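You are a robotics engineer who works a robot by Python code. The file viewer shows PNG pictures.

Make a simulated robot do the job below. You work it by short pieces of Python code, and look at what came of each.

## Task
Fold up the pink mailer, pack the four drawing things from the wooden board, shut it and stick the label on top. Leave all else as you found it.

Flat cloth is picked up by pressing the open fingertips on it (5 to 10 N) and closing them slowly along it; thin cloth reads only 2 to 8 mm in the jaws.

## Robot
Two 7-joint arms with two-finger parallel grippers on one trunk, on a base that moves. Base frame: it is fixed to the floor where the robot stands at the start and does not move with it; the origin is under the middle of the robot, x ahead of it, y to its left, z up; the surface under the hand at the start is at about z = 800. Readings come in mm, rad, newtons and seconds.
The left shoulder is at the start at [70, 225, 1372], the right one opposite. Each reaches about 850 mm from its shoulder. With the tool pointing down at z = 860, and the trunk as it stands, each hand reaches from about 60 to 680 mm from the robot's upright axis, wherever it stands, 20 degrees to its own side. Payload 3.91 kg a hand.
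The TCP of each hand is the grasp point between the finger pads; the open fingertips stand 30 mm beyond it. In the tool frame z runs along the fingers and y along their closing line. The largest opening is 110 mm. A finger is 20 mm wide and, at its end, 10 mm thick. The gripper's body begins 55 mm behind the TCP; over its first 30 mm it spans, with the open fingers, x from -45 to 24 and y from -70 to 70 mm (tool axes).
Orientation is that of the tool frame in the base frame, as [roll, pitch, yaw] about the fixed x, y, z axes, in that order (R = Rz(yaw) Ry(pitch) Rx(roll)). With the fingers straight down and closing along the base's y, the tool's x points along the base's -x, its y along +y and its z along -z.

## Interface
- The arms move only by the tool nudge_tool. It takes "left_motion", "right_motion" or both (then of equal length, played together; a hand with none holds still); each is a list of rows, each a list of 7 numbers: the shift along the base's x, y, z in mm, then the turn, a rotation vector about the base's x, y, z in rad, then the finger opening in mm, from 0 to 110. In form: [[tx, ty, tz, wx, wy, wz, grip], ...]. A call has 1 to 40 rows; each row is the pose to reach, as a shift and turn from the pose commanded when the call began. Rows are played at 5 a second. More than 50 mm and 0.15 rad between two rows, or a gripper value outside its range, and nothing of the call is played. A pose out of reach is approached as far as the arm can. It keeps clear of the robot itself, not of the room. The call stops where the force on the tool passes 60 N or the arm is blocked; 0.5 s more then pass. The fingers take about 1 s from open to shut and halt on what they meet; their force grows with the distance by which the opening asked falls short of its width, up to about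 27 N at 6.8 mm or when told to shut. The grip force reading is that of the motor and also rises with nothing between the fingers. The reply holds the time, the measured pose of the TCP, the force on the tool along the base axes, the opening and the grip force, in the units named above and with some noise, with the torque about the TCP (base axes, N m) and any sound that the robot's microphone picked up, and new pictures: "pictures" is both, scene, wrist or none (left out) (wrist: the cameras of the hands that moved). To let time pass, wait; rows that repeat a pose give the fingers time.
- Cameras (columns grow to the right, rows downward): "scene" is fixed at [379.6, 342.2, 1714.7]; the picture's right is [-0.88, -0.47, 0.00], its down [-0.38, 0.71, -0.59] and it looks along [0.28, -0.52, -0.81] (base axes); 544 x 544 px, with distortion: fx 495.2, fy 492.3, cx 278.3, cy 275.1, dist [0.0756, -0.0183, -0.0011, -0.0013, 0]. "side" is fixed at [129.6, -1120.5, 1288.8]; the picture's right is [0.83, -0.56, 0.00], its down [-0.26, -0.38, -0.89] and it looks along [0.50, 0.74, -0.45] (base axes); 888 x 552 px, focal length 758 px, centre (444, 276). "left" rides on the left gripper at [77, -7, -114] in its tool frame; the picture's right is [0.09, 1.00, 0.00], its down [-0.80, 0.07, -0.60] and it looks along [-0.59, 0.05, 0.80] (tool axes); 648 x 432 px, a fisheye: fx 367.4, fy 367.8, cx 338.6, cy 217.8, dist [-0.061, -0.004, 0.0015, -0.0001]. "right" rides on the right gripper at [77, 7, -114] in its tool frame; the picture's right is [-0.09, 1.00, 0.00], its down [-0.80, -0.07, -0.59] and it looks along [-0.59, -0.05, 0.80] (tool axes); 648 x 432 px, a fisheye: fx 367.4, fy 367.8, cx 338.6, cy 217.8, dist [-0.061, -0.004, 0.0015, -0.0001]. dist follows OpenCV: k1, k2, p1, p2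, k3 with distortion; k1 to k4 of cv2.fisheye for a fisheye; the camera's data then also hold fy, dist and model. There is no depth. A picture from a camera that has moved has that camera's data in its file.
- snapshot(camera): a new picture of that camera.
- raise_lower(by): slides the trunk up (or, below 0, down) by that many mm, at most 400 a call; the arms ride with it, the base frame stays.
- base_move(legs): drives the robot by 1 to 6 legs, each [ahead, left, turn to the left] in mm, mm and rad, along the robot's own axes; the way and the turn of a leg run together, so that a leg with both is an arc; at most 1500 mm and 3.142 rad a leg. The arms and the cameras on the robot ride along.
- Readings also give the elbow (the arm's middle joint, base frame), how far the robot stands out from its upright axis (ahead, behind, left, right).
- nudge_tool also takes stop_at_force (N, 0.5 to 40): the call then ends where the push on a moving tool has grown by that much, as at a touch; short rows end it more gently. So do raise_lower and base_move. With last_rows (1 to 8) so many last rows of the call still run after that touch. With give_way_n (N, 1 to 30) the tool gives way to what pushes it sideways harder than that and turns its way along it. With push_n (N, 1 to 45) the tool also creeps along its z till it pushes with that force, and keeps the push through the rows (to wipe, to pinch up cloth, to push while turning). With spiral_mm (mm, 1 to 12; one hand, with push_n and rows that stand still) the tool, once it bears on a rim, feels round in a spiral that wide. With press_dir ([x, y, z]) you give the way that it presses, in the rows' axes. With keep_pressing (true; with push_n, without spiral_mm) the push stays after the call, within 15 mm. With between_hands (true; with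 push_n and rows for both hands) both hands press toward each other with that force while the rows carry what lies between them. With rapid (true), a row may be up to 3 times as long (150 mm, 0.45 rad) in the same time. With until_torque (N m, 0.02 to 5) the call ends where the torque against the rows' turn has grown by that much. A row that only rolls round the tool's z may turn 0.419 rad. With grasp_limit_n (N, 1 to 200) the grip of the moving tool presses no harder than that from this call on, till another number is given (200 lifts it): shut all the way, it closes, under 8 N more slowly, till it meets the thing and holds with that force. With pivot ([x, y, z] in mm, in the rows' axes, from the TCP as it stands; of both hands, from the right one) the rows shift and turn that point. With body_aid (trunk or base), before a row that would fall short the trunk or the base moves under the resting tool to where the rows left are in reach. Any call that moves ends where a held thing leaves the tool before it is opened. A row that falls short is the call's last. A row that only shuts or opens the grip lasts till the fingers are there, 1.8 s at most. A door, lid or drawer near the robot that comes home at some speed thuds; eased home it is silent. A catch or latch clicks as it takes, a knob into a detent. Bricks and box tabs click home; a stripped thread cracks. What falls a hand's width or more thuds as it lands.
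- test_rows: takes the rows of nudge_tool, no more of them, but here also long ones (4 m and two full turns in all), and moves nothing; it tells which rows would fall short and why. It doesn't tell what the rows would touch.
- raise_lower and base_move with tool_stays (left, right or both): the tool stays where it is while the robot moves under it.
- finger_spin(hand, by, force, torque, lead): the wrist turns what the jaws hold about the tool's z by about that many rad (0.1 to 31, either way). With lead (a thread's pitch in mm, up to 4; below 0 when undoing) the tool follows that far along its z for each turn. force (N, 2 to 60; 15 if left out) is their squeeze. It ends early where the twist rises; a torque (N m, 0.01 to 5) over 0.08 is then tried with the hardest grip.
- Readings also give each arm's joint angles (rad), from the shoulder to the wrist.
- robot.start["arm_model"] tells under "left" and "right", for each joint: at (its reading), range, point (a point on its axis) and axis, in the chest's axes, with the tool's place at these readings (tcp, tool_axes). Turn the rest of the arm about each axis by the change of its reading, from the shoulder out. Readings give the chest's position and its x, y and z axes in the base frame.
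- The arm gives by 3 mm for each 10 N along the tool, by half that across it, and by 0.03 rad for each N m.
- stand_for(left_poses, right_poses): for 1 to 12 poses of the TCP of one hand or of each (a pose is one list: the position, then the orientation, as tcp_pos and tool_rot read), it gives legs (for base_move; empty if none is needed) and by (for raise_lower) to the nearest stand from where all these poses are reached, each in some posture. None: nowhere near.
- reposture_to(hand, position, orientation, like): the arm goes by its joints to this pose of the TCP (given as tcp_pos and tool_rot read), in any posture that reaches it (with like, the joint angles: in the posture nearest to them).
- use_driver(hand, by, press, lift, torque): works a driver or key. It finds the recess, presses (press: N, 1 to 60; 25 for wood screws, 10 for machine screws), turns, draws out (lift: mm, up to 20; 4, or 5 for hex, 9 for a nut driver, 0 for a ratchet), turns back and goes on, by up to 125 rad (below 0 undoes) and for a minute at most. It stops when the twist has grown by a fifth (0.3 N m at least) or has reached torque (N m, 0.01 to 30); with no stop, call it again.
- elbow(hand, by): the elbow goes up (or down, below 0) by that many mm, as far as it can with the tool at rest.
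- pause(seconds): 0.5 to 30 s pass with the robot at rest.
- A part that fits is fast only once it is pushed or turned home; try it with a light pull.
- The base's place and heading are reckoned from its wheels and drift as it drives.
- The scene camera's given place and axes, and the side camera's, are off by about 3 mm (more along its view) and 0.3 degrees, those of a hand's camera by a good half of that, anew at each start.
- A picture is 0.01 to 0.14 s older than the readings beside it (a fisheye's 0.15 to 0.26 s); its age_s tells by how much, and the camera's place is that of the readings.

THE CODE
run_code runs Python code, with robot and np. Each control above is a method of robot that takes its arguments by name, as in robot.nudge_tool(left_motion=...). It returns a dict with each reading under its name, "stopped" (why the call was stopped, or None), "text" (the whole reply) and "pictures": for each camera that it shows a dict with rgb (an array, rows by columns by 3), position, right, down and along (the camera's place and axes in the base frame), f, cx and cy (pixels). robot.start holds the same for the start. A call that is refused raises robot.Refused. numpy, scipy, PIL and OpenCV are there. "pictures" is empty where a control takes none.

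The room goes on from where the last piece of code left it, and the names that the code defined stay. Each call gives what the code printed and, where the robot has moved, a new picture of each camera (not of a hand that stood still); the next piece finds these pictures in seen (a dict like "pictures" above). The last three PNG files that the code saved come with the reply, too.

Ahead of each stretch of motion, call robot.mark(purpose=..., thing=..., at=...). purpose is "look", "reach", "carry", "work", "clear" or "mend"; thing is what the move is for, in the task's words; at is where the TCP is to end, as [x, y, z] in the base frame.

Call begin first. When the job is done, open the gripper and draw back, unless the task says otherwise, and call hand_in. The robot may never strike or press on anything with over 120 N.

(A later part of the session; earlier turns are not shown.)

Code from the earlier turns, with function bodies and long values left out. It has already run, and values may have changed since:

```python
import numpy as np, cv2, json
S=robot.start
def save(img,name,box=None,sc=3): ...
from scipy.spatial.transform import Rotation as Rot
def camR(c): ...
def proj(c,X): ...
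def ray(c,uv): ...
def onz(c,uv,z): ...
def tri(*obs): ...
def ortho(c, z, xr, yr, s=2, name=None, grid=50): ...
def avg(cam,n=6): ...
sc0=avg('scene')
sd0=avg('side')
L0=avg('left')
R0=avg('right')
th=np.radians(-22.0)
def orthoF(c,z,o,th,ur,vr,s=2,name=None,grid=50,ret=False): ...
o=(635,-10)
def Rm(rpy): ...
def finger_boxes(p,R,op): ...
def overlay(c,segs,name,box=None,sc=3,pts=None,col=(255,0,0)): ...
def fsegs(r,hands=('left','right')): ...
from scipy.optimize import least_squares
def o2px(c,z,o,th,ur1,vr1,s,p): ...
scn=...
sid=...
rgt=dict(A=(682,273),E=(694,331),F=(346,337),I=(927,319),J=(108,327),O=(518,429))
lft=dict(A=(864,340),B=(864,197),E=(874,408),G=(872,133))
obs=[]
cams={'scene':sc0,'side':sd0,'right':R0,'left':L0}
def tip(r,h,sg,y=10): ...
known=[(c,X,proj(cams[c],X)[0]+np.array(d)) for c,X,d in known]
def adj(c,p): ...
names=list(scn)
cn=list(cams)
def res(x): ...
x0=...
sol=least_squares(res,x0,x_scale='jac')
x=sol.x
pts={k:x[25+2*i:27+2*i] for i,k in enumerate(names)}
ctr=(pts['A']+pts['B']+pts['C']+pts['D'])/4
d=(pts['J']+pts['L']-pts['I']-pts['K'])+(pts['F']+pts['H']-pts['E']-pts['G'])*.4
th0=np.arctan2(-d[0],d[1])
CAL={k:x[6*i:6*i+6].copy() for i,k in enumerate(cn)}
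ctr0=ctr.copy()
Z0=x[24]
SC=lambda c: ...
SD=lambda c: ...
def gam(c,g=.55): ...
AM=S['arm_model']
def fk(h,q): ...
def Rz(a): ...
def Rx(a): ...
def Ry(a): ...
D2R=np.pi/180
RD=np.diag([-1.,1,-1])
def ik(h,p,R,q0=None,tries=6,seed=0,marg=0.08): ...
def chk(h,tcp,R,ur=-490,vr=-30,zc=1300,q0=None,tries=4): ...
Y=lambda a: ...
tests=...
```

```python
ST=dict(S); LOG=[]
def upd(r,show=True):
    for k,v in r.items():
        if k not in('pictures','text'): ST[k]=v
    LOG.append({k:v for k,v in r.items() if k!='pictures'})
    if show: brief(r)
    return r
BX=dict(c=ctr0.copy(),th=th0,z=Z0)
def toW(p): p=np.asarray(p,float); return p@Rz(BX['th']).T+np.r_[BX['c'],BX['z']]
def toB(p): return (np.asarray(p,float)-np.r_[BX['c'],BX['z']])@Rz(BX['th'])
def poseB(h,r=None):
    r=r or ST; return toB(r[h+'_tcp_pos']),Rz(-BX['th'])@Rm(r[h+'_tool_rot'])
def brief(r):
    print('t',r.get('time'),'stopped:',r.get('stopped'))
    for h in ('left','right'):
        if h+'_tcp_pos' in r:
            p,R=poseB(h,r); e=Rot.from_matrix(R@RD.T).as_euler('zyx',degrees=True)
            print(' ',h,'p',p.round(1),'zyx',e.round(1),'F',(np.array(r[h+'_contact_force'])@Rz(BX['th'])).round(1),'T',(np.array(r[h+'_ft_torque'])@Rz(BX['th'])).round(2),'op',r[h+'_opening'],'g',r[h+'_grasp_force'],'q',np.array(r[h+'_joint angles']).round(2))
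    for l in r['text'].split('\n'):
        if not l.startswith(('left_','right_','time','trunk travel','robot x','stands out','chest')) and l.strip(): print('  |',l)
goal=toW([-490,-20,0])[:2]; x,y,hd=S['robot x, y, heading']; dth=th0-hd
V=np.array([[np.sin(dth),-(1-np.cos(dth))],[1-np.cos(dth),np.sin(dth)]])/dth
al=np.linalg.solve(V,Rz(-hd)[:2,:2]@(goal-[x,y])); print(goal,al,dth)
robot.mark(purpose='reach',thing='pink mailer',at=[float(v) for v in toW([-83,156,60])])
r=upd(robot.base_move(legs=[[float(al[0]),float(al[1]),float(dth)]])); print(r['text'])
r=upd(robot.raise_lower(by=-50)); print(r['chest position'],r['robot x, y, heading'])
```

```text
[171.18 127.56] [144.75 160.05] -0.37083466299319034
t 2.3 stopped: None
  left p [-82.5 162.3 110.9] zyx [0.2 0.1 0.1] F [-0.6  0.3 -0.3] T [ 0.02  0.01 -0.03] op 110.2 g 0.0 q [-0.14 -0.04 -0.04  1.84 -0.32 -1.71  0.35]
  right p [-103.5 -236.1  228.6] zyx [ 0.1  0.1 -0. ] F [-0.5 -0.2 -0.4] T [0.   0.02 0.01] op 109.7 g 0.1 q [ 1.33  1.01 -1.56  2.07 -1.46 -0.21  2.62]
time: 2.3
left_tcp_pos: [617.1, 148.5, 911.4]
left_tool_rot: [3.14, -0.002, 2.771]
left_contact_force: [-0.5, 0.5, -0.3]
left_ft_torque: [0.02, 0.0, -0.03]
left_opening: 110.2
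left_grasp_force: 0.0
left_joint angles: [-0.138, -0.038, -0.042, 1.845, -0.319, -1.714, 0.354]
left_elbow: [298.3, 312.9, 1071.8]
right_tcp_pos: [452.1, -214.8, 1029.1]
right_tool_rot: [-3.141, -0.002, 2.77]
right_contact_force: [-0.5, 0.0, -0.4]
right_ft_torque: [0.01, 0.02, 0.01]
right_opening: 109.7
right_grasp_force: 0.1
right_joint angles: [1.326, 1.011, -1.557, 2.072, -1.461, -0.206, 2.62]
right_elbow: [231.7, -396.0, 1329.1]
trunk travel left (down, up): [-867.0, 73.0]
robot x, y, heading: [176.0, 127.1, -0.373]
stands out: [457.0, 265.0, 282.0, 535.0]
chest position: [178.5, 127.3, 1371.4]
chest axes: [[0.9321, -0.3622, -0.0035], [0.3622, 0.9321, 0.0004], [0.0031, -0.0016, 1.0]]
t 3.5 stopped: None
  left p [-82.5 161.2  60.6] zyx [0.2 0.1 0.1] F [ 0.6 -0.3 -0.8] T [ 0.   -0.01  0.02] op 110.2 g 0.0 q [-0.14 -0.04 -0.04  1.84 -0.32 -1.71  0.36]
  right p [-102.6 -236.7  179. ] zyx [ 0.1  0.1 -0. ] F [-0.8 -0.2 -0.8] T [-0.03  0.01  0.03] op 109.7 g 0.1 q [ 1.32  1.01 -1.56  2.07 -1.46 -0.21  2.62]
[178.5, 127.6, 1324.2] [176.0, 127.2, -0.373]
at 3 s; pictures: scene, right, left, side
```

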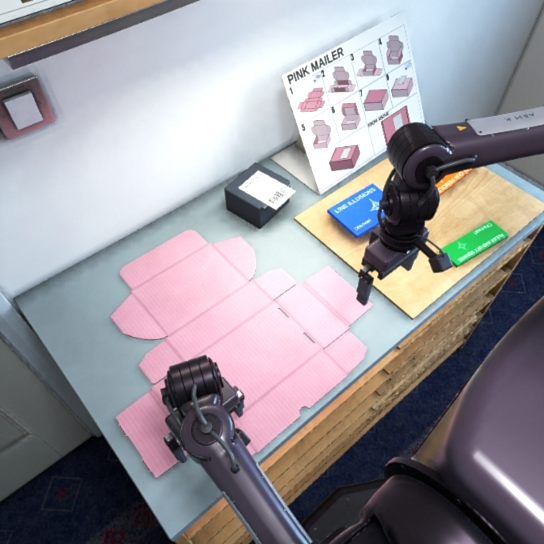

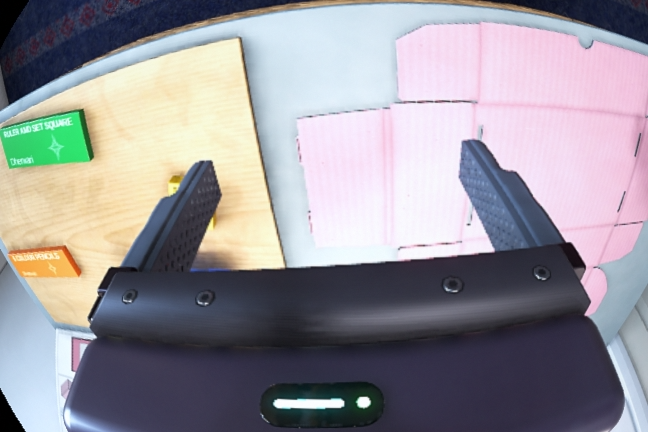

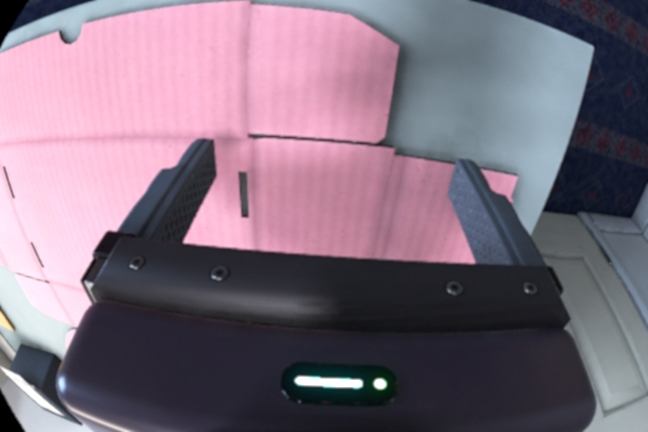

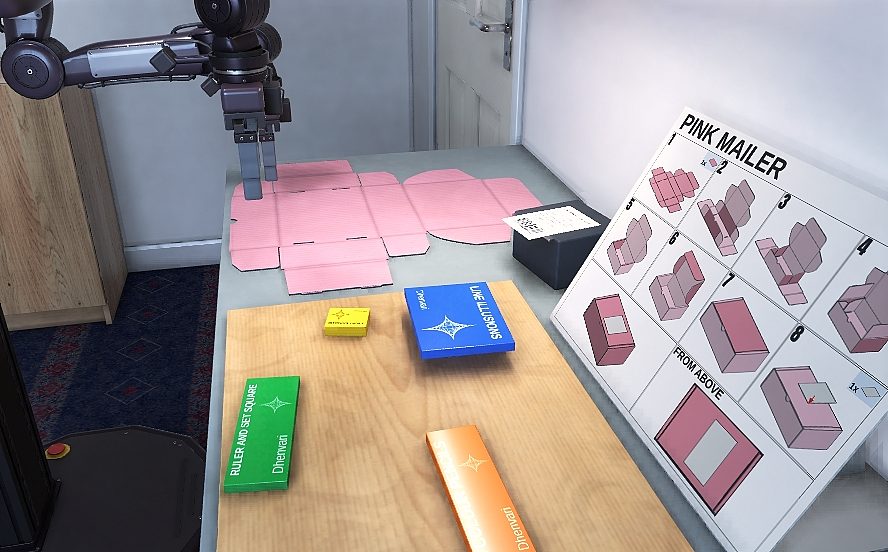

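```python
UB,VB=76.7,118.3; VE=115.2; VL=107.0
PAN={}
def pan(n,par,p,d,poly): PAN[n]=(par,np.array([p[0],p[1],0.]),np.array([d[0],d[1],0.]),np.array([[a,b,0.] for a,b in poly]))
pan('base',None,(0,0),(1,0),[(-UB,-VB),(UB,-VB),(UB,VB),(-UB,VB)])
notch=[(-153+10.5*np.sin(a),10.5*np.cos(a)) for a in np.linspace(0,np.pi,7)]
pan('F','base',(-UB,0),(0,1),[(-UB,-VE),(-UB,VE),(-153,VE)]+notch+[(-153,-VE)])
pan('B','base',(UB,0),(0,-1),[(UB,-VE),(UB,VE),(151,VE),(151,-VE)])
pan('lid','B',(151,0),(0,-1),[(151,-VL),(151,VL),(301.3,VL),(301.3,-VL)])
pan('tuck','lid',(301.3,0),(0,-1),[(301.3,-103),(301.3,103),(355,103),(366,98),(371.5,87),(371.5,-87),(366,-98),(355,-103)])
for s,n in ((1,'L'),(-1,'R')):
    pan('eF'+n,'F',(0,s*VE),(s,0),[(-81,s*VE),(-81,s*184),(-85,s*188),(-134,s*188),(-147,s*164),(-150.5,s*VE)])
    pan('eB'+n,'B',(0,s*VE),(s,0),[(81,s*VE),(81,s*184),(85,s*188),(134,s*188),(147,s*164),(150,s*VE)])
    pan('S'+n,'base',(0,s*VB),(s,0),[(-78.5,s*VB),(-78.5,s*193),(78.5,s*193),(78.5,s*VB)])
    pan('T'+n,'S'+n,(0,s*193),(s,0),[(-75,s*193),(-75,s*200),(75,s*200),(75,s*193)])
    pan('I'+n,'T'+n,(0,s*200),(s,0),[(-74,s*200),(-71,s*274.5),(-55,s*274.5),(-54,s*277),(-27,s*277),(-26,s*274.5),(26,s*274.5),(27,s*277),(54,s*277),(55,s*274.5),(71,s*274.5),(74,s*200)])
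    pan('d'+n,'lid',(0,s*VL),(s,0),[(153,s*VL),(157,s*122),(166,s*137),(178,s*150),(196,s*163),(217,s*174),(272,s*174),(294,s*VL)])
SLOTS=[np.array([[su*24.5,sv*110,0],[su*56.5,sv*110,0],[su*56.5,sv*114.2,0],[su*24.5,sv*114.2,0]]) for su in(1,-1) for sv in(1,-1)]
def PT(n,A):
    par,p,d,_=PAN[n]
    if par is None: return np.eye(3),np.zeros(3)
    R0_,t0=PT(par,A); Rr=Rot.from_rotvec(d*A.get(n,0)*D2R).as_matrix(); p=p+[0,0,-1.3]
    return R0_@Rr,t0+R0_@(p-Rr@p)
def ppt(n,A,p): R,t=PT(n,A); p=np.asarray(p,float); return p@R.T+t
def msegs(A,only=None,col=(255,0,0)):
    s=[]
    for n in PAN:
        if only and n not in only: continue
        q=toW(ppt(n,A,PAN[n][3])); s+=[(q[i],q[(i+1)%len(q)],col) for i in range(len(q))]
    if not only or 'base' in only:
        for q in SLOTS: q=toW(q); s+=[(q[i],q[(i+1)%4],col) for i in range(4)]
    return s
HC={}
for h,c in (('left',L0),('right',R0)): HC[h]=np.r_[camR(c)@CAL[h][:3],camR(c)@CAL[h][3:]]
def HCam(h,c): Rr=camR(c).T; return adj(c,np.r_[Rr@HC[h][:3],Rr@HC[h][3:]])
L1=avg('left',4); R1=avg('right',4); sc1=avg('scene',4); sd1=avg('side',4)
overlay(HCam('left',L1),msegs({})+fsegs(ST,['left']),'a.png',(0,0,648,300),2.4,col=(0,255,0))
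overlay(HCam('right',R1),msegs({})+fsegs(ST,['right']),'b.png',(160,0,648,300),3,col=(0,255,0))
overlay(SD(sd1),msegs({})+fsegs(ST),'c.png',(210,120,440,305),6,col=(0,255,0))
```

```text
at 3 s; pictures: a.png, b.png, c.png
```

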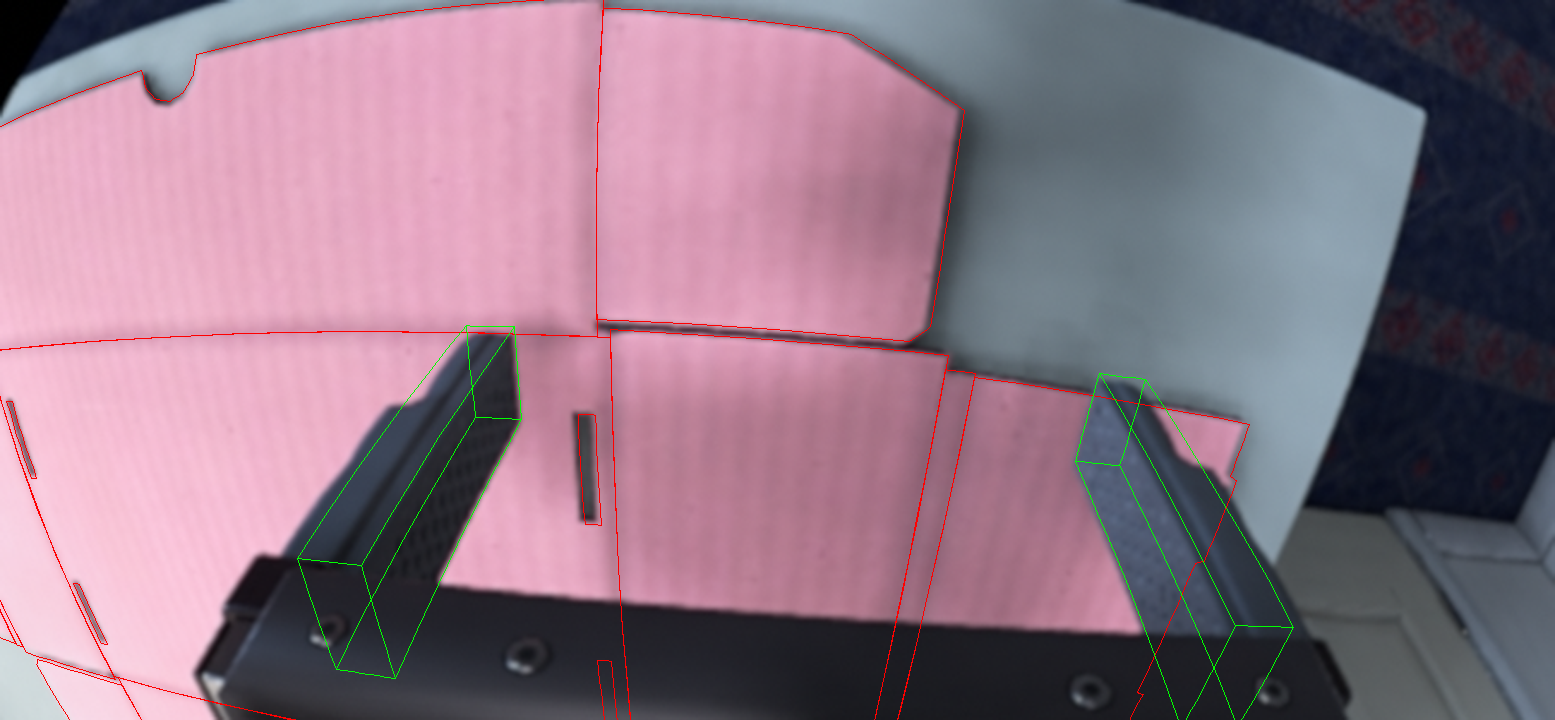

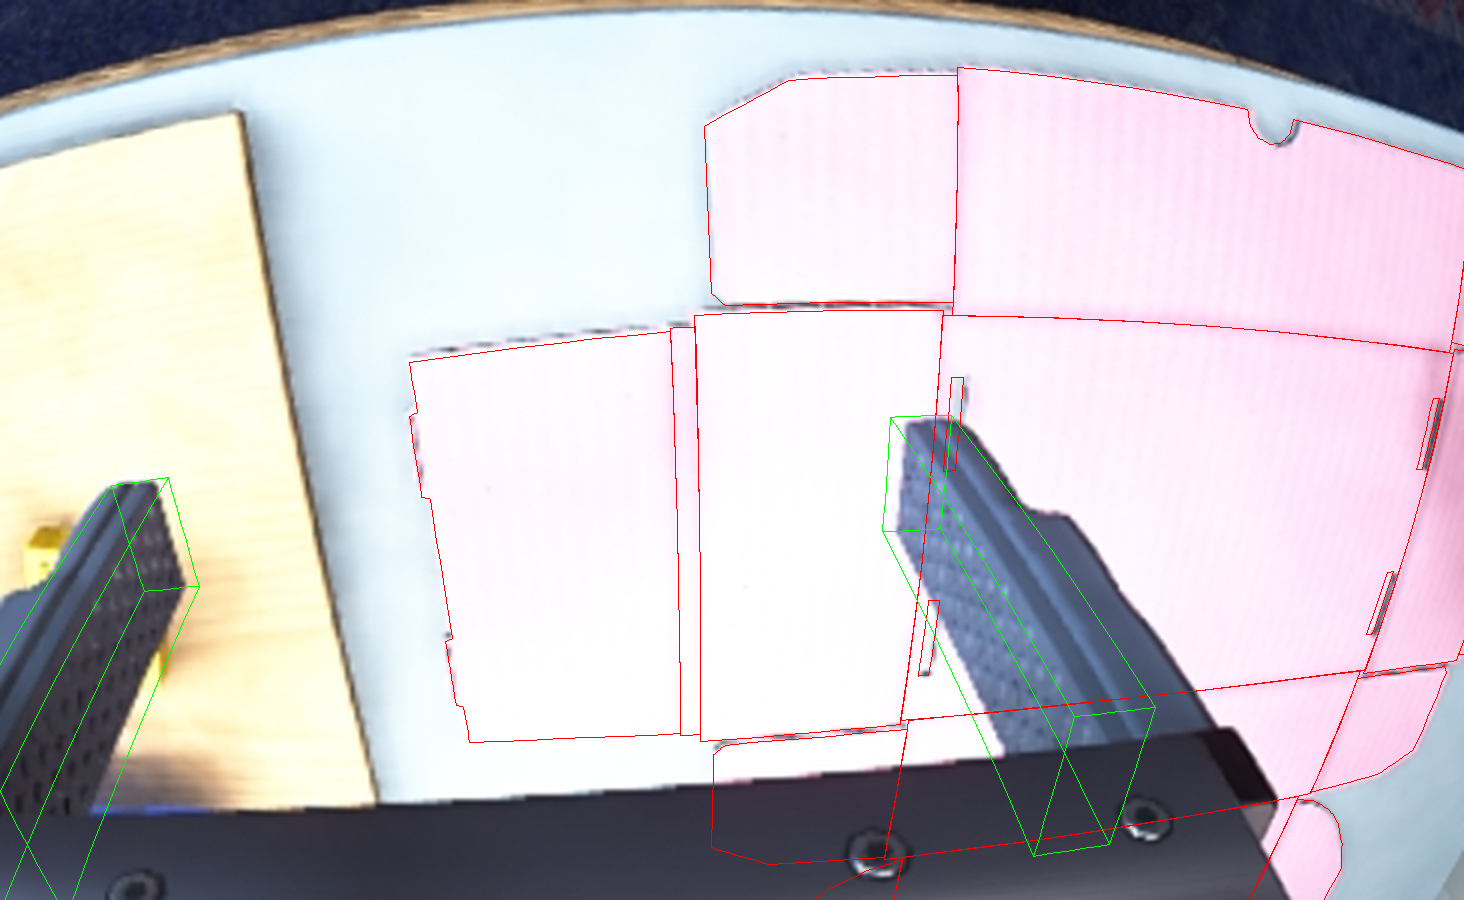

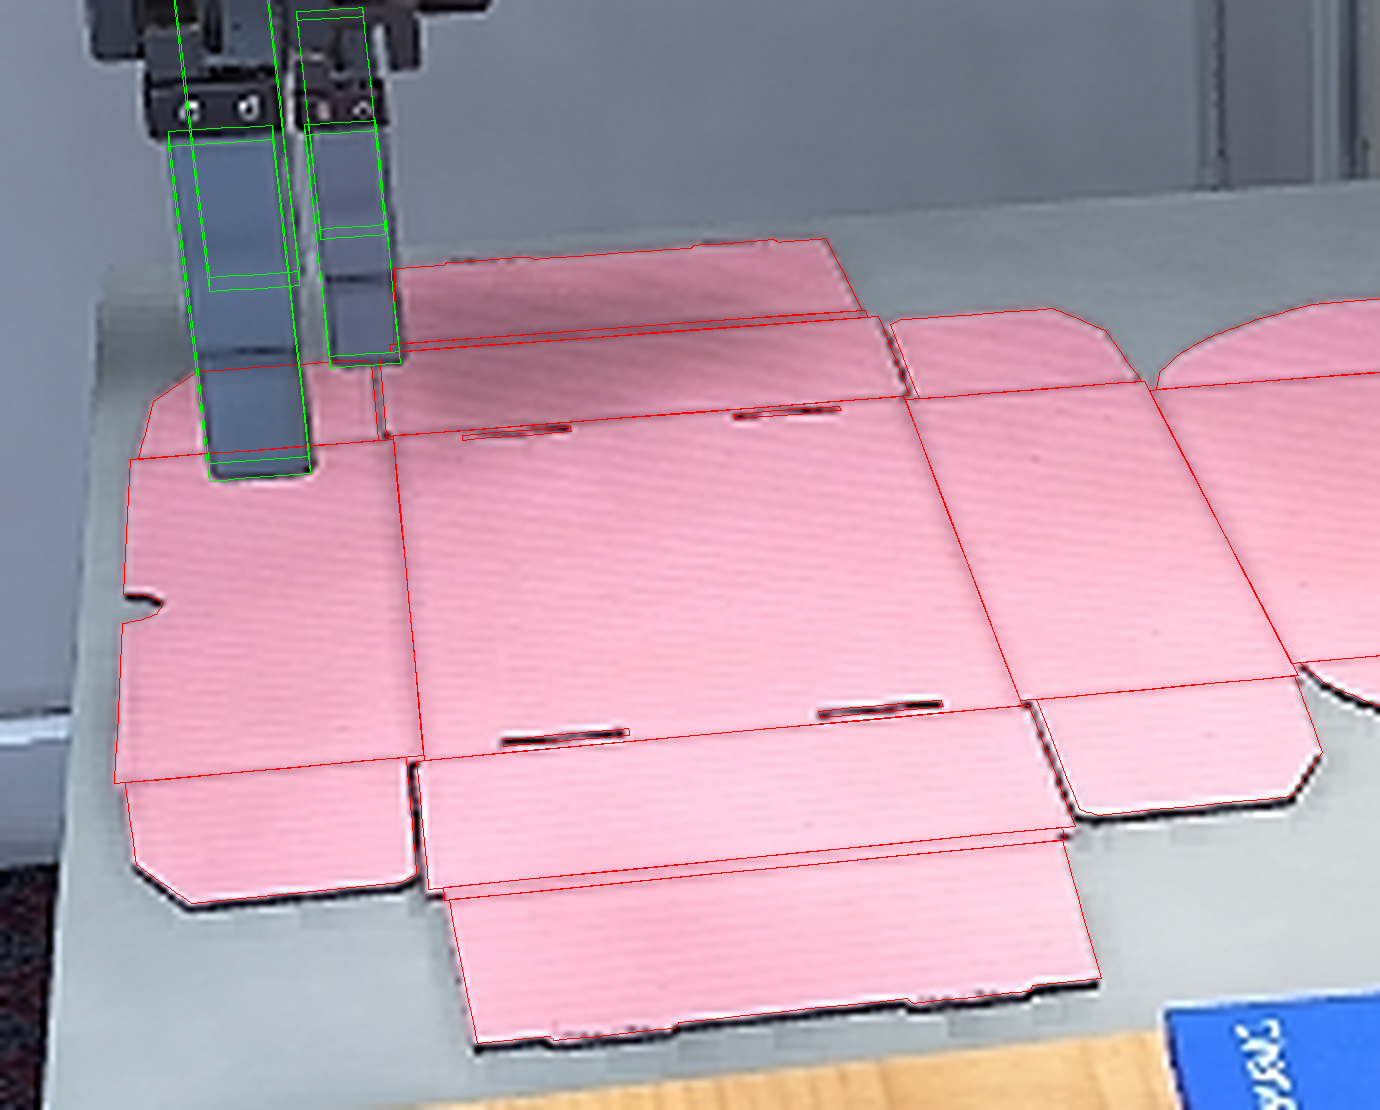

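```python
from scipy.interpolate import PchipInterpolator
GR={'left':110.,'right':110.}
def cur(h,comp=True):
    p,R=poseB(h)
    if comp:
        F=np.array(ST[h+'_contact_force'])@Rz(BX['th'])
        if np.linalg.norm(F)>2.5:
            Ft=R.T@F; p=p-R@(Ft*[.15,.15,.3])
    return p,R
def rows_from(h,poses,ref=None):
    p0,R0_=ref or cur(h); W=Rz(BX['th']); out=[]
    for p,R,g in poses:
        out.append([float(v) for v in np.r_[W@(np.array(p,float)-p0),W@Rot.from_matrix(R@R0_.T).as_rotvec(),np.clip(g,0,110)]])
    return out
def spline(h,wps,start=None):
    p0,R0_=start or cur(h); P_=[p0]; Rs=[R0_]; G=[GR[h]]
    for w in wps:
        P_.append(np.array(w[0],float)); Rs.append(w[1] if len(w)>1 and w[1] is not None else Rs[-1]); G.append(w[2] if len(w)>2 and w[2] is not None else G[-1])
    d=[max(np.linalg.norm(P_[i+1]-P_[i]),300*Rot.from_matrix(Rs[i+1]@Rs[i].T).magnitude(),abs(G[i+1]-G[i])*1.2,1e-3) for i in range(len(wps))]
    s=np.r_[0,np.cumsum(d)]; fp=PchipInterpolator(s,np.array(P_)) if len(s)>2 else (lambda t:P_[0]+(P_[1]-P_[0])*t/s[-1])
    def f(t):
        t=t*s[-1]; i=min(np.searchsorted(s,t,side='right')-1,len(d)-1); a=(t-s[i])/d[i]
        R=Rot.from_rotvec(Rot.from_matrix(Rs[i+1]@Rs[i].T).as_rotvec()*a).as_matrix()@Rs[i]
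        return np.array(fp(t)),R,G[i]+(G[i+1]-G[i])*a
    return f,s[-1]
def ease(n):
    v=np.minimum(1,np.minimum(np.arange(1,n+1),np.arange(n,0,-1))/2.5); return np.cumsum(v)/v.sum()
def plan(left=None,right=None,step=36,n=None):
    fs={h:spline(h,w) for h,w in(('left',left),('right',right)) if w}
    n=n or max(1,int(np.ceil(max(L for f,L in fs.values())/step+1.2)))
    while True:
        out={h:[f(t) for t in ease(n)] for h,(f,L) in fs.items()}
        rows={h+'_motion':rows_from(h,ps) for h,ps in out.items()}
        ok=True
        for rw in rows.values():
            a=np.array([[0]*7]+rw); Q=Rot.from_rotvec(a[:,3:6])
            if np.linalg.norm(np.diff(a[:,:3],axis=0),axis=1).max()>49 or (Q[1:]*Q[:-1].inv()).magnitude().max()>.147: ok=False
        if ok: return rows
        n+=1
def test(rows): r=robot.test_rows(**rows); print(r['text'] if 'text' in r else r); return r
def run(rows,show=True,**kw):
    r=robot.nudge_tool(**rows,**kw)
    for h in('left','right'):
        if h+'_motion' in rows: GR[h]=rows[h+'_motion'][-1][6]
    return upd(r,show)
def go(left=None,right=None,step=36,n=None,**kw): return run(plan(left,right,step,n),**kw)
def mark(p,t,at): robot.mark(purpose=p,thing=t,at=[float(v) for v in toW(at)])
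def tcp_for(pt,R,loc): return np.array(pt,float)-R@np.array(loc,float)
RW=Ry(-3*D2R)@Y(90); print(RW)
pre=tcp_for((-158,-50,12),RW,(0,56,30)); print(pre)
rows=plan(left=[((20,95,58),Y(-80)),((55,80,36),Y(-90))],right=[((-102,-70,80),Ry(-3*D2R)@Y(80)),(pre,RW)])
print(len(rows['left_motion'])); r=test(rows)
```

```text
[[-0.   -1.    0.05]
 [-1.    0.    0.  ]
 [-0.   -0.05 -1.  ]]
[-103.65  -50.     44.89]
15
left hand would fall short: row 3, 4, 5, 6, 7, 8, 9, 10, 11, 12, 13, 14, 15 (row 3: the arm would meet the robot's body; short by 4.0 mm and 0.105 rad; another posture of the arm reaches the last pose; with body_aid the robot looks for a place from which the rows are in reach)
at 3 s; pictures: scene, side
```

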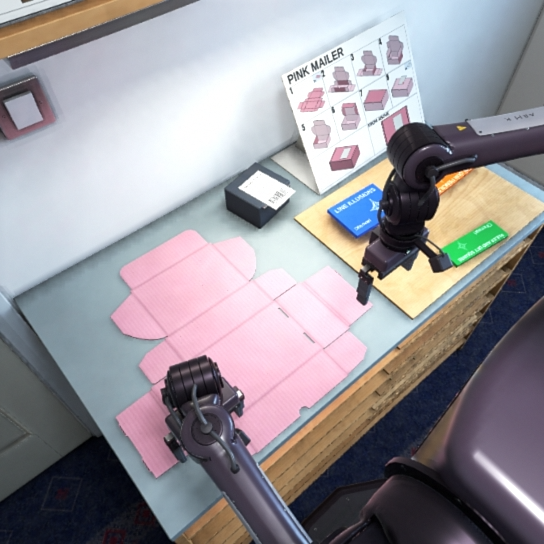

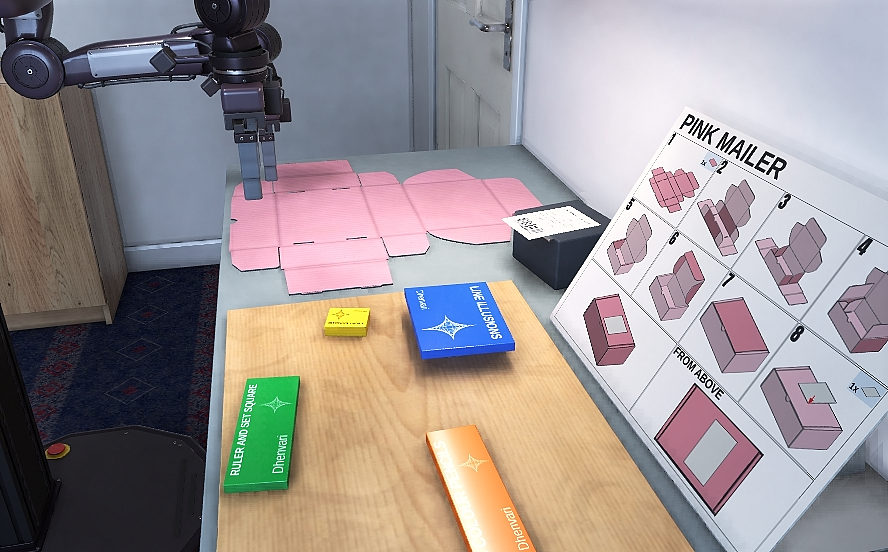

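```python
for nm,w in dict(trans=[((55,80,50),Y(0))],rot=[((-82,161,60),Y(-90))],rotp=[((-82,161,60),Y(90))],tr_then_rot=[((55,110,55),Y(0)),((55,80,36),Y(-90))],p90=[((20,95,58),Y(80)),((55,80,36),Y(90))]).items():
    print(nm); test(plan(left=w))
print('right'); test(plan(right=[((-102,-70,80),Ry(-3*D2R)@Y(80)),(pre,RW)]))
```

```text
trans
every row is in reach
rot
left hand would fall short: row 3, 4, 5, 6, 7, 8, 9, 10, 11, 12, 13, 14, 15 (row 3: the arm would meet the robot's body; short by 0.0 mm and 0.122 rad; another posture of the arm reaches the last pose; with body_aid the robot looks for a place from which the rows are in reach)
rotp
every row is in reach
tr_then_rot
every row is in reach
p90
every row is in reach
right
every row is in reach
at 3 s; pictures: scene, side
```

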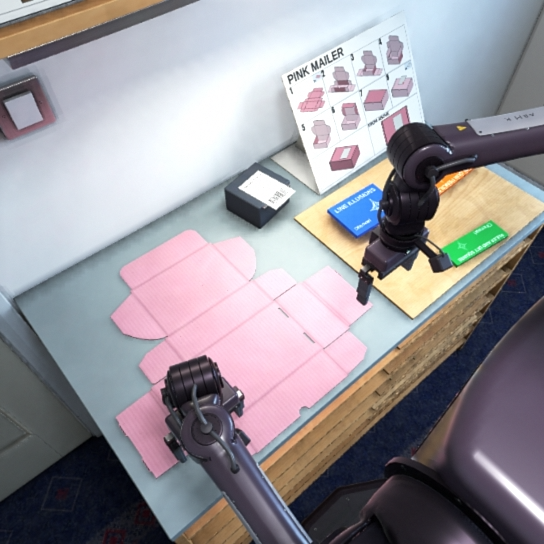

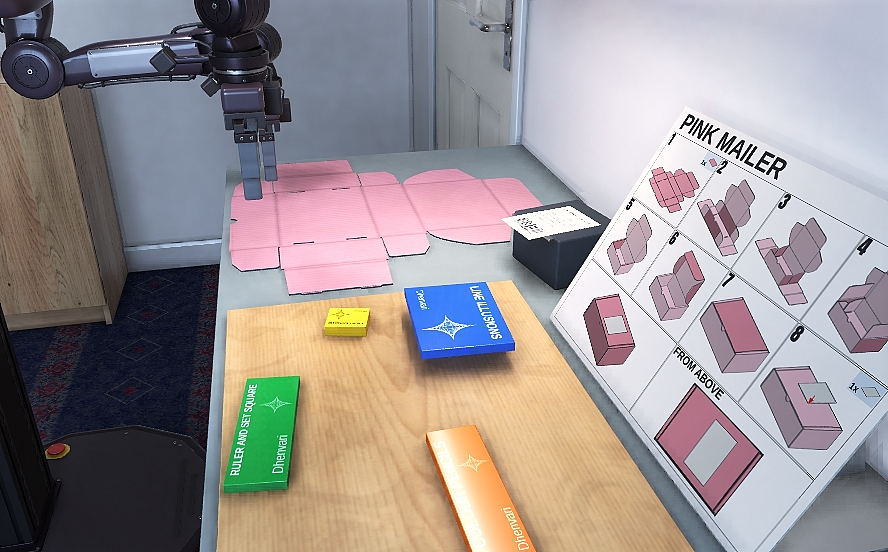

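```python
rows=plan(left=[((45,115,55),Y(-3)),((55,80,35),Y(-90))],right=[((-102,-70,80),Ry(-3*D2R)@Y(80)),(pre+[0,0,-6],RW)],step=40)
r=test(rows)
if 'every row' in r['text']:
    mark('reach','pink mailer, front wall',pre); run(rows)
    L1=avg('left',3); R1=avg('right',3)
    overlay(HCam('left',L1),msegs({})+fsegs(ST,['left']),'a.png',(0,0,648,300),2.4,col=(0,255,0))
    overlay(HCam('right',R1),msegs({})+fsegs(ST,['right']),'b.png',(160,0,648,300),3,col=(0,255,0))
```

```text
every row is in reach
t 7.7 stopped: None
  left p [53.8 81.8 36.2] zyx [-89.8   0.3  -0.1] F [-0.4 -1.1  0.2] T [ 0.05  0.02 -0.03] op 110.2 g 0.0 q [ 0.48 -0.04 -0.17  1.06 -0.93 -1.51 -0.47]
  right p [-105.1  -49.4   41. ] zyx [90.  -2.6 -0.3] F [-0.5 -0.9  0.6] T [ 0.   -0.06  0.  ] op 109.7 g 0.0 q [ 1.38  0.24 -2.09  1.66 -1.02 -0.28  1.4 ]
  | left joints allow a turn about the tool's z of: [4.189, -3.142]
  | right joints allow a turn about the tool's z of: [1.92, -4.712]
at 8 s; pictures: scene, right, left, side, a.png, b.png
```

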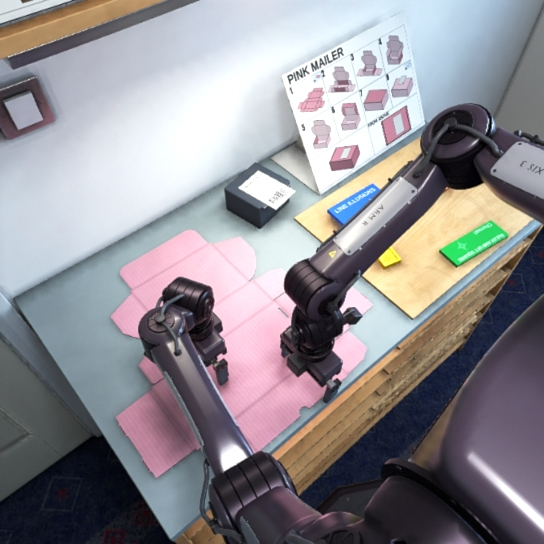

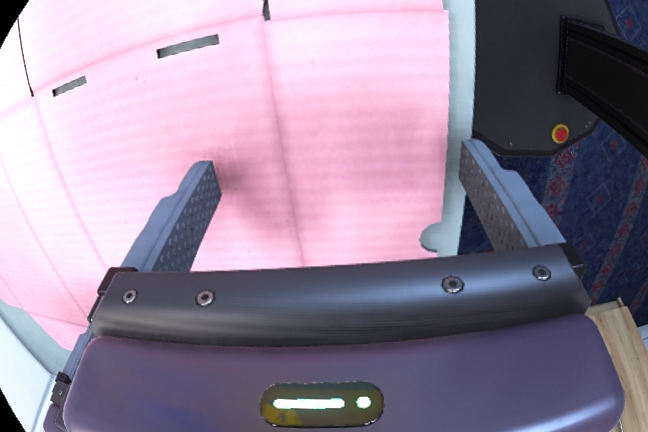

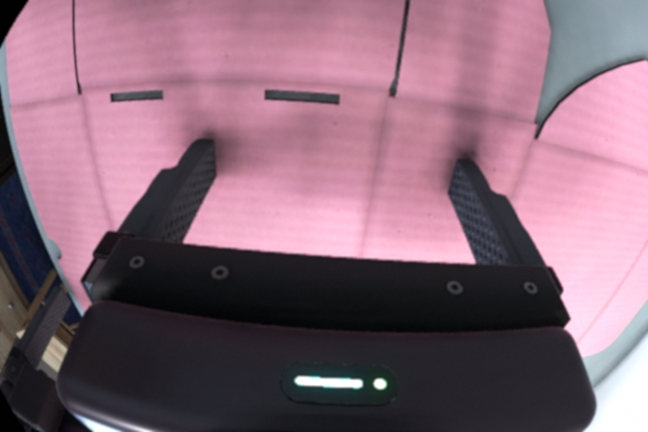

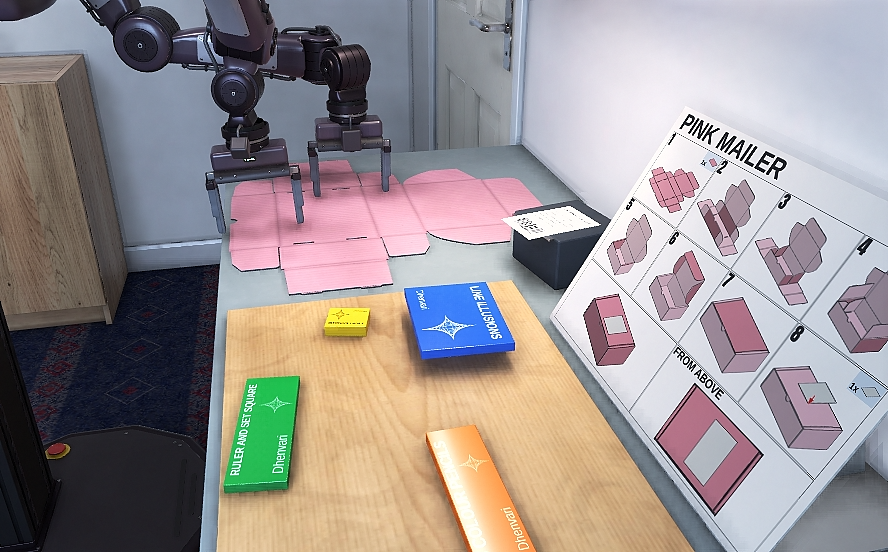

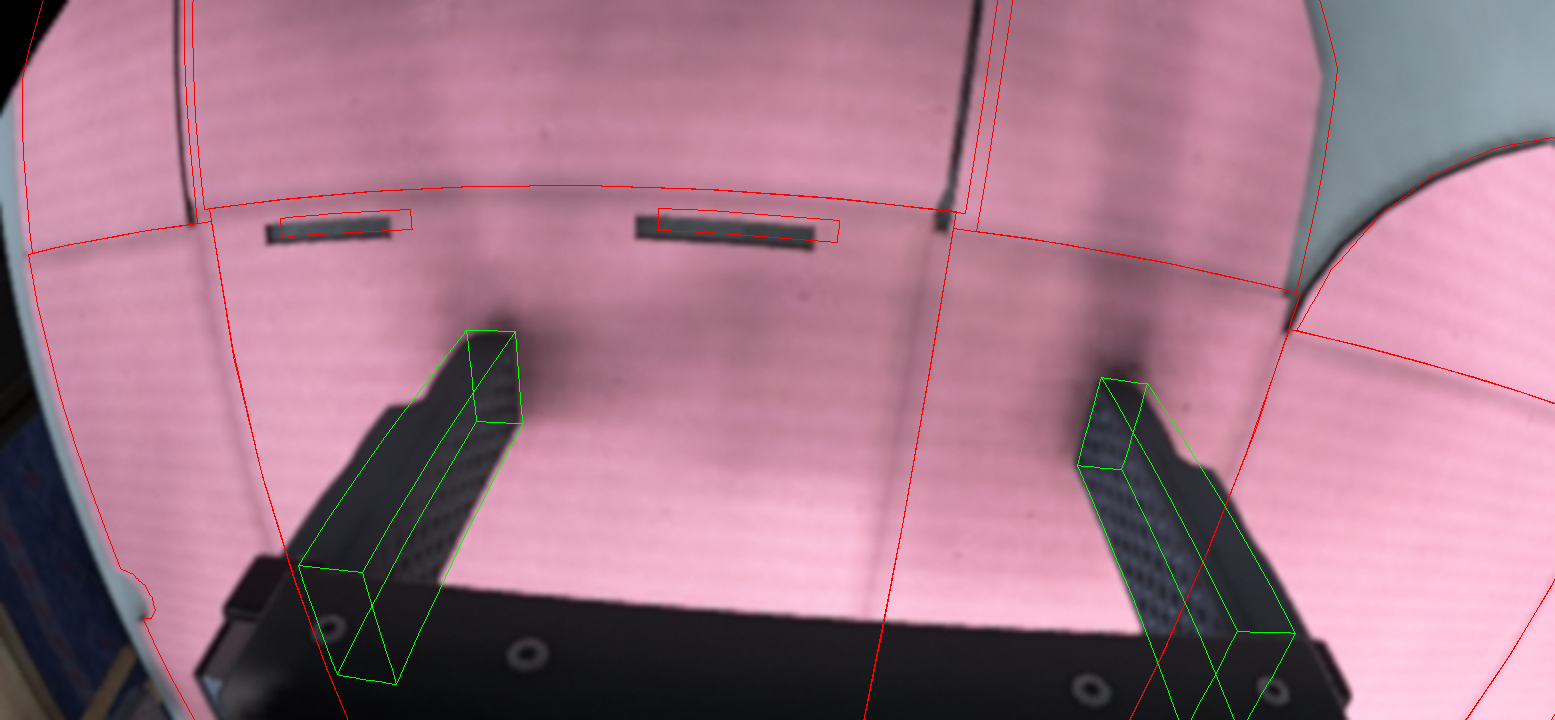

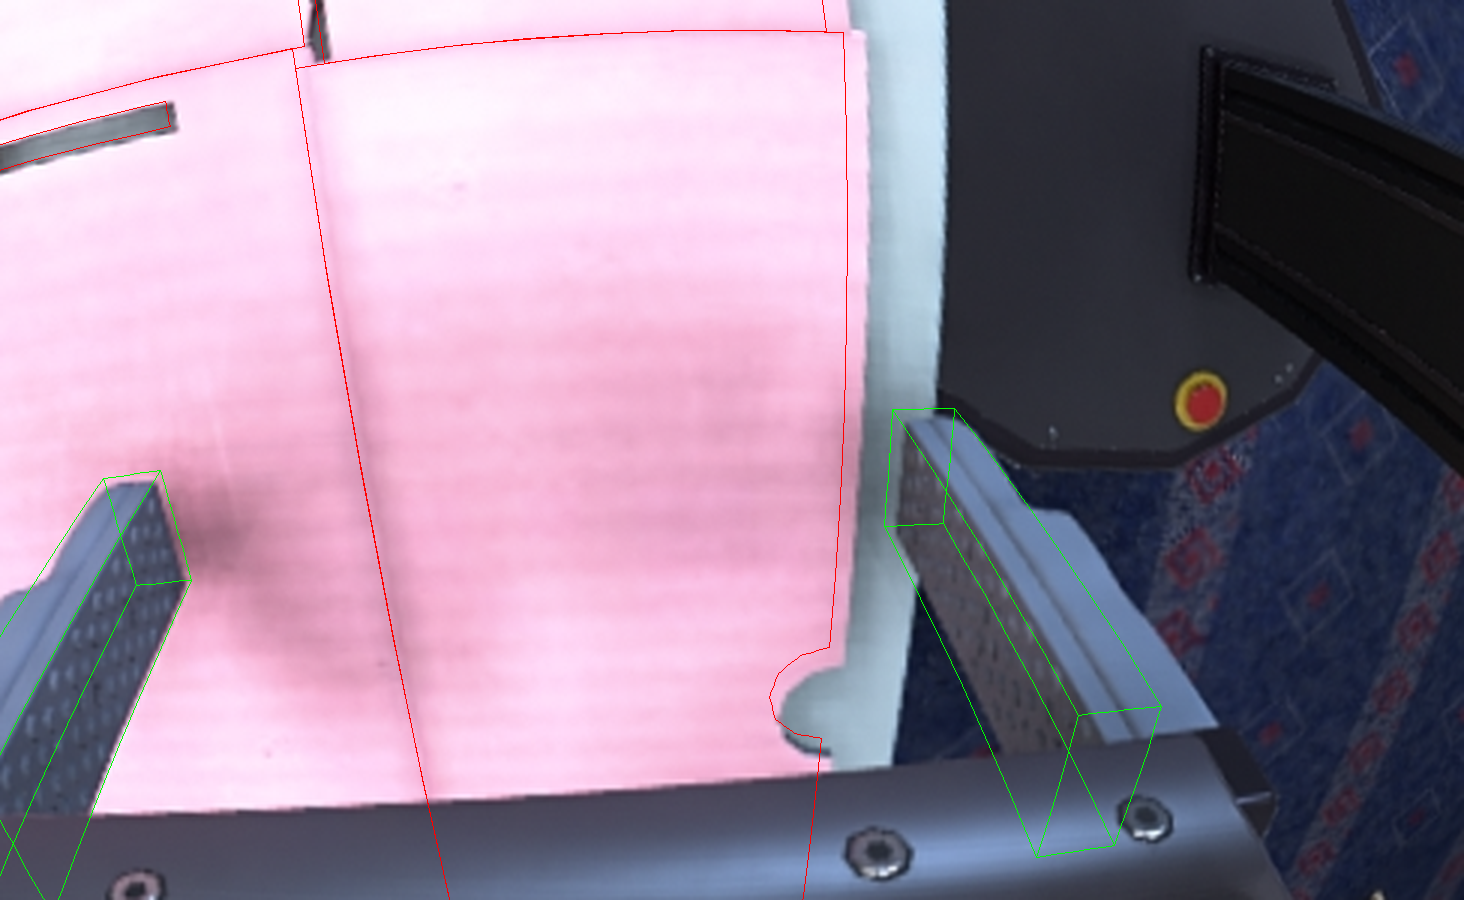

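```python
rs=[robot.snapshot(camera='right') for i in range(8)]
print(rs[0].keys()); 
for r in rs: print(r['pictures']['right']['position'],r['pictures']['right']['along']*100,r.get('right_tcp_pos'),r.get('right_contact_force'))
def avg(cam,n=4):
    rs=[robot.snapshot(camera=cam) for i in range(n)]; cs=[r['pictures'][cam] for r in rs]
    c=dict(cs[-1]); c['rgb']=np.clip(np.mean([k['rgb'].astype(float) for k in cs],0)+.5,0,255).astype(np.uint8)
    for k in('position','right','down','along'): c[k]=np.mean([x[k] for x in cs],0)
    return c
print(HC)
```

```text
dict_keys(['stopped', 'text', 'taken', 'pictures'])
[ 479.  -106.2  956.1] [ 29.89  51.63 -80.26] None None
[ 479.  -106.2  956.1] [ 29.89  51.63 -80.26] None None
[ 479.  -106.2  956.1] [ 29.89  51.63 -80.26] None None
[ 479.  -106.2  956.1] [ 29.89  51.63 -80.26] None None
[ 479.  -106.2  956.1] [ 29.89  51.63 -80.26] None None
[ 479.  -106.2  956.1] [ 29.89  51.63 -80.26] None None
[ 479.  -106.2  956.1] [ 29.89  51.63 -80.26] None None
[ 479.  -106.2  956.1] [ 29.89  51.63 -80.26] None None
{'left': array([ 0.29,  0.57, -0.29, -0.  ,  0.  , -0.  ]), 'right': array([ 0.81, -0.64,  1.39,  0.  , -0.  ,  0.  ])}
at 8 s; pictures: none, as the robot has not moved
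```

```python
print(ST['robot x, y, heading'],ST['chest position'],ST['chest axes'])
l1=LOG[1]; l2=LOG[2]
def camfrom(h,r,base):
    # nominal camera from the TCP reading
    c=dict(base); R=Rm(r[h+'_tool_rot']); R0_=Rm(S[h+'_tool_rot']); c0=S['pictures'][h]
    c['position']=np.array(r[h+'_tcp_pos'])+R@R0_.T@(c0['position']-np.array(S[h+'_tcp_pos']))
    for k in('right','down','along'): c[k]=R@R0_.T@c0[k]
    return c
print(camfrom('right',l2,R1)['position'],R1['position'],camfrom('left',l2,L1)['position'],L1['position'])
fl=lambda X,Y_:(X/2.4-.5,Y_/2.4-.5); fr=lambda X,Y_:(X/3+160-.5,Y_/3-.5)
VIEWS=[('left',camfrom('left',l1,L1),[(fl(585,466),(-40.5,112.1)),(fl(141,71),(-153,-10.5)),(fl(196,54),(-153,10.5)),(fl(597,326),(-78.8,115.2)),(fl(962,106),(-134,188)),(fl(848,34),(-147,164)),(fl(1244,421),(-71,274.5)),(fl(21,440),(-40.5,-112.1)),(fl(90,612),(40.5,-112.1))]),
('right',camfrom('right',l1,R1),[(fr(705,121),(-134,-188)),(fr(787,76),(-147,-164)),(fr(958,66),(-153,-115.2)),(fr(1252,108),(-153,-10.5)),(fr(1297,120),(-153,10.5)),(fr(412,356),(-71,-274.5)),(fr(1433,435),(-40.5,112.1)),(fr(1385,604),(40.5,112.1)),(fr(905,727),(78.8,-115.2))]),
('left',L1,[(fl(329,231),(-40.5,112.1)),(fl(725,233),(40.5,112.1)),(fl(942,232),(78.8,115.2)),(fl(1289,331),(151.5,107)),(fl(191,224),(-78.8,115.2)),(fl(1325,70),(147,164))]),
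('right',R1,[(fr(174.5,117),(-56.5,-112.1)),(fr(864,32),(-153,-115.2)),(fr(846,665),(-153,-10.5)),(fr(830,755),(-153,10.5)),(fr(322,62),(-78.8,-115.2))])]
HC0={h:HC[h].copy() for h in HC}
def hadj(c,p): Rr=camR(c).T; return adj(c,np.r_[Rr@p[:3],Rr@p[3:]])
FT={'left':[(fl(514,333),(10,-1)),(fl(521,420),(-10,-1)),(fl(1077,464),(-10,1)),(fl(1100,380),(10,1))],'right':[(fr(157,482),(10,-1)),(fr(186,585),(-10,-1)),(fr(897,530),(-10,1)),(fr(905,422),(10,1))]}
def res(x,pr=False):
    hc={'left':x[0:6],'right':x[6:12]}; c=x[12:15]; t=x[15]; r=[]
    for i,(h,cam,ob) in enumerate(VIEWS):
        n=x[16+6*i:22+6*i]; cc=adj(hadj(cam,hc[h]),n)
        X=np.array([[a,b,0] for _,(a,b) in ob])@Rz(t).T+c; e=proj(cc,X)-np.array([u for u,_ in ob]); r.append(e.ravel()/1.2); r+= [n[:3]/.4,n[3:]/.0015]
        if pr: print(h,e.round(1).tolist())
    for j,h in enumerate(('left','right')):
        r+=[hc[h][:3]/[1.5,1.5,2.5],hc[h][3:]/(.17*D2R)]; op=x[40+j]
        X=np.array([[a*.95,s*op/2,29.6] for _,(a,s) in FT[h]])@Rm(S[h+'_tool_rot']).T+S[h+'_tcp_pos']; e=proj(hadj(S['pictures'][h],hc[h]),X)-np.array([u for u,_ in FT[h]]); r.append(e.ravel()/1.2); r.append([(op-110)/1.0])
        if pr: print('tips',h,e.round(1).tolist())
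    return np.concatenate(r)
x0=np.r_[np.zeros(12),ctr0,Z0,th0,np.zeros(24),110,110]; sol=least_squares(res,x0,x_scale='jac'); x=sol.x; res(x,True)
print(sol.cost,x[:3],x[3:6]/D2R,x[6:9],x[9:12]/D2R,toB(x[12:15]),x[15]/D2R,x[40:]); print(np.sqrt(np.diag(np.linalg.inv(sol.jac.T@sol.jac)))[12:16])
```

```text
[176.0, 127.2, -0.373] [179.7, 128.4, 1319.2] [[0.932, -0.3624, -0.0043], [0.3624, 0.932, 0.0], [0.004, -0.0015, 1.0]]
[ 480.41 -107.83  957.31] [ 479.  -106.2  956.1] [737.41  97.7  950.8 ] [737.9  97.4 949.9]
left [[0.9, 1.4], [-0.1, -0.8], [-0.3, -0.5], [-1.1, -0.3], [-0.2, 0.3], [0.0, -1.3], [2.1, 0.3], [-0.2, -0.4], [-0.2, 0.6]]
right [[0.0, -0.5], [1.7, -0.8], [1.2, -1.3], [0.5, -0.2], [0.8, -0.5], [-2.1, 0.4], [-0.3, 0.7], [-0.6, 1.2], [0.9, 0.1]]
left [[-0.5, -0.6], [1.3, -1.5], [1.9, 0.5], [-3.9, 0.6], [0.8, 2.1], [0.6, -0.7]]
right [[-0.4, -0.9], [-0.4, 1.2], [-0.8, -2.0], [1.3, -1.6], [-1.1, 1.3]]
tips left [[-0.0, 0.5], [0.0, 0.4], [-0.7, -0.5], [-0.9, 0.1]]
tips right [[0.9, -0.3], [0.9, 0.1], [-0.6, 1.3], [-0.2, 0.5]]
36.98244495228505 [ 1.14  0.5  -1.36] [-0.02 -0.04 -0.07] [ 1.27 -0.86  2.45] [0.2  0.2  0.11] [-2.53 -0.31  1.52] -21.427024548339418 [111.1  111.85]
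[0.35 0.35 0.71 0.  ]
at 8 s; pictures: none, as the robot has not moved
```

```python
dB=x[12:15]-np.r_[BX['c'],BX['z']]; BX=dict(c=x[12:14].copy(),th=x[15],z=x[14]); HC={'left':x[0:6].copy(),'right':x[6:12].copy()}
for k in('scene','side'): CAL[k][:3]+=dB
CT={}
for h in('left','right'):
    c0=S['pictures'][h]; R0_=Rm(S[h+'_tool_rot']); CT[h]=(R0_.T@(c0['position']-np.array(S[h+'_tcp_pos'])),R0_.T@camR(c0).T)
print(CT)
def sync(hs=('left','right'),show=True):
    for h in hs:
        c=robot.snapshot(camera=h)['pictures'][h]; R=Rot.from_matrix(camR(c).T@CT[h][1].T); p=c['position']-R.as_matrix()@CT[h][0]
        ST[h+'_tcp_pos']=list(p); ST[h+'_tool_rot']=list(R.as_euler('xyz'))
        if show: p,R=poseB(h); print('  sync',h,p.round(1),Rot.from_matrix(R@RD.T).as_euler('zyx',degrees=True).round(1))
sync()
def press(h,N,dz=-2,n=6,**kw):
    W=Rz(BX['th']); return run({h+'_motion':[[0,0,float(dz),0,0,0,GR[h]]]*n},push_n=N,keep_pressing=True,**kw)
mark('work','pink mailer, hold its floor down',(55,80,30))
r=press('left',22)
sync()
```

```text
{'left': (array([  77.01,   -6.08, -114.23]), array([[ 0.09, -0.8 , -0.59],
       [ 1.  ,  0.07,  0.05],
       [ 0.  , -0.59,  0.8 ]])), 'right': (array([  77.33,    5.8 , -115.81]), array([[-0.08, -0.8 , -0.59],
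       [ 1.  , -0.07, -0.05],
       [ 0.  , -0.59,  0.8 ]]))}
  sync left [56.6 82.1 33.7] [-89.9   0.4  -0.1]
  sync right [-104.3  -47.9   38.5] [89.8 -2.5 -0.1]
t 9.3 stopped: None
  left p [57.8 80.8 30.7] zyx [-89.7   0.    0.1] F [-5.2  0.9 21.1] T [0.05 0.19 0.04] op 109.5 g 0.0 q [ 0.49 -0.03 -0.2   1.03 -0.91 -1.48 -0.47]
  right p [-103.5  -49.2   38.9] zyx [90.  -2.7 -0.3] F [ 0.  -0.9  0.1] T [-0.01 -0.   -0.02] op 109.7 g 0.0 q [ 1.38  0.24 -2.09  1.65 -1.01 -0.27  1.4 ]
  | left joints allow a turn about the tool's z of: [4.189, -2.793]
  sync left [55.6 81.7 30.3] [-89.8  -0.1  -0.1]
  sync right [-105.5  -48.3   38.4] [89.8 -2.7 -0.1]
at 9 s; pictures: scene, left, side
```

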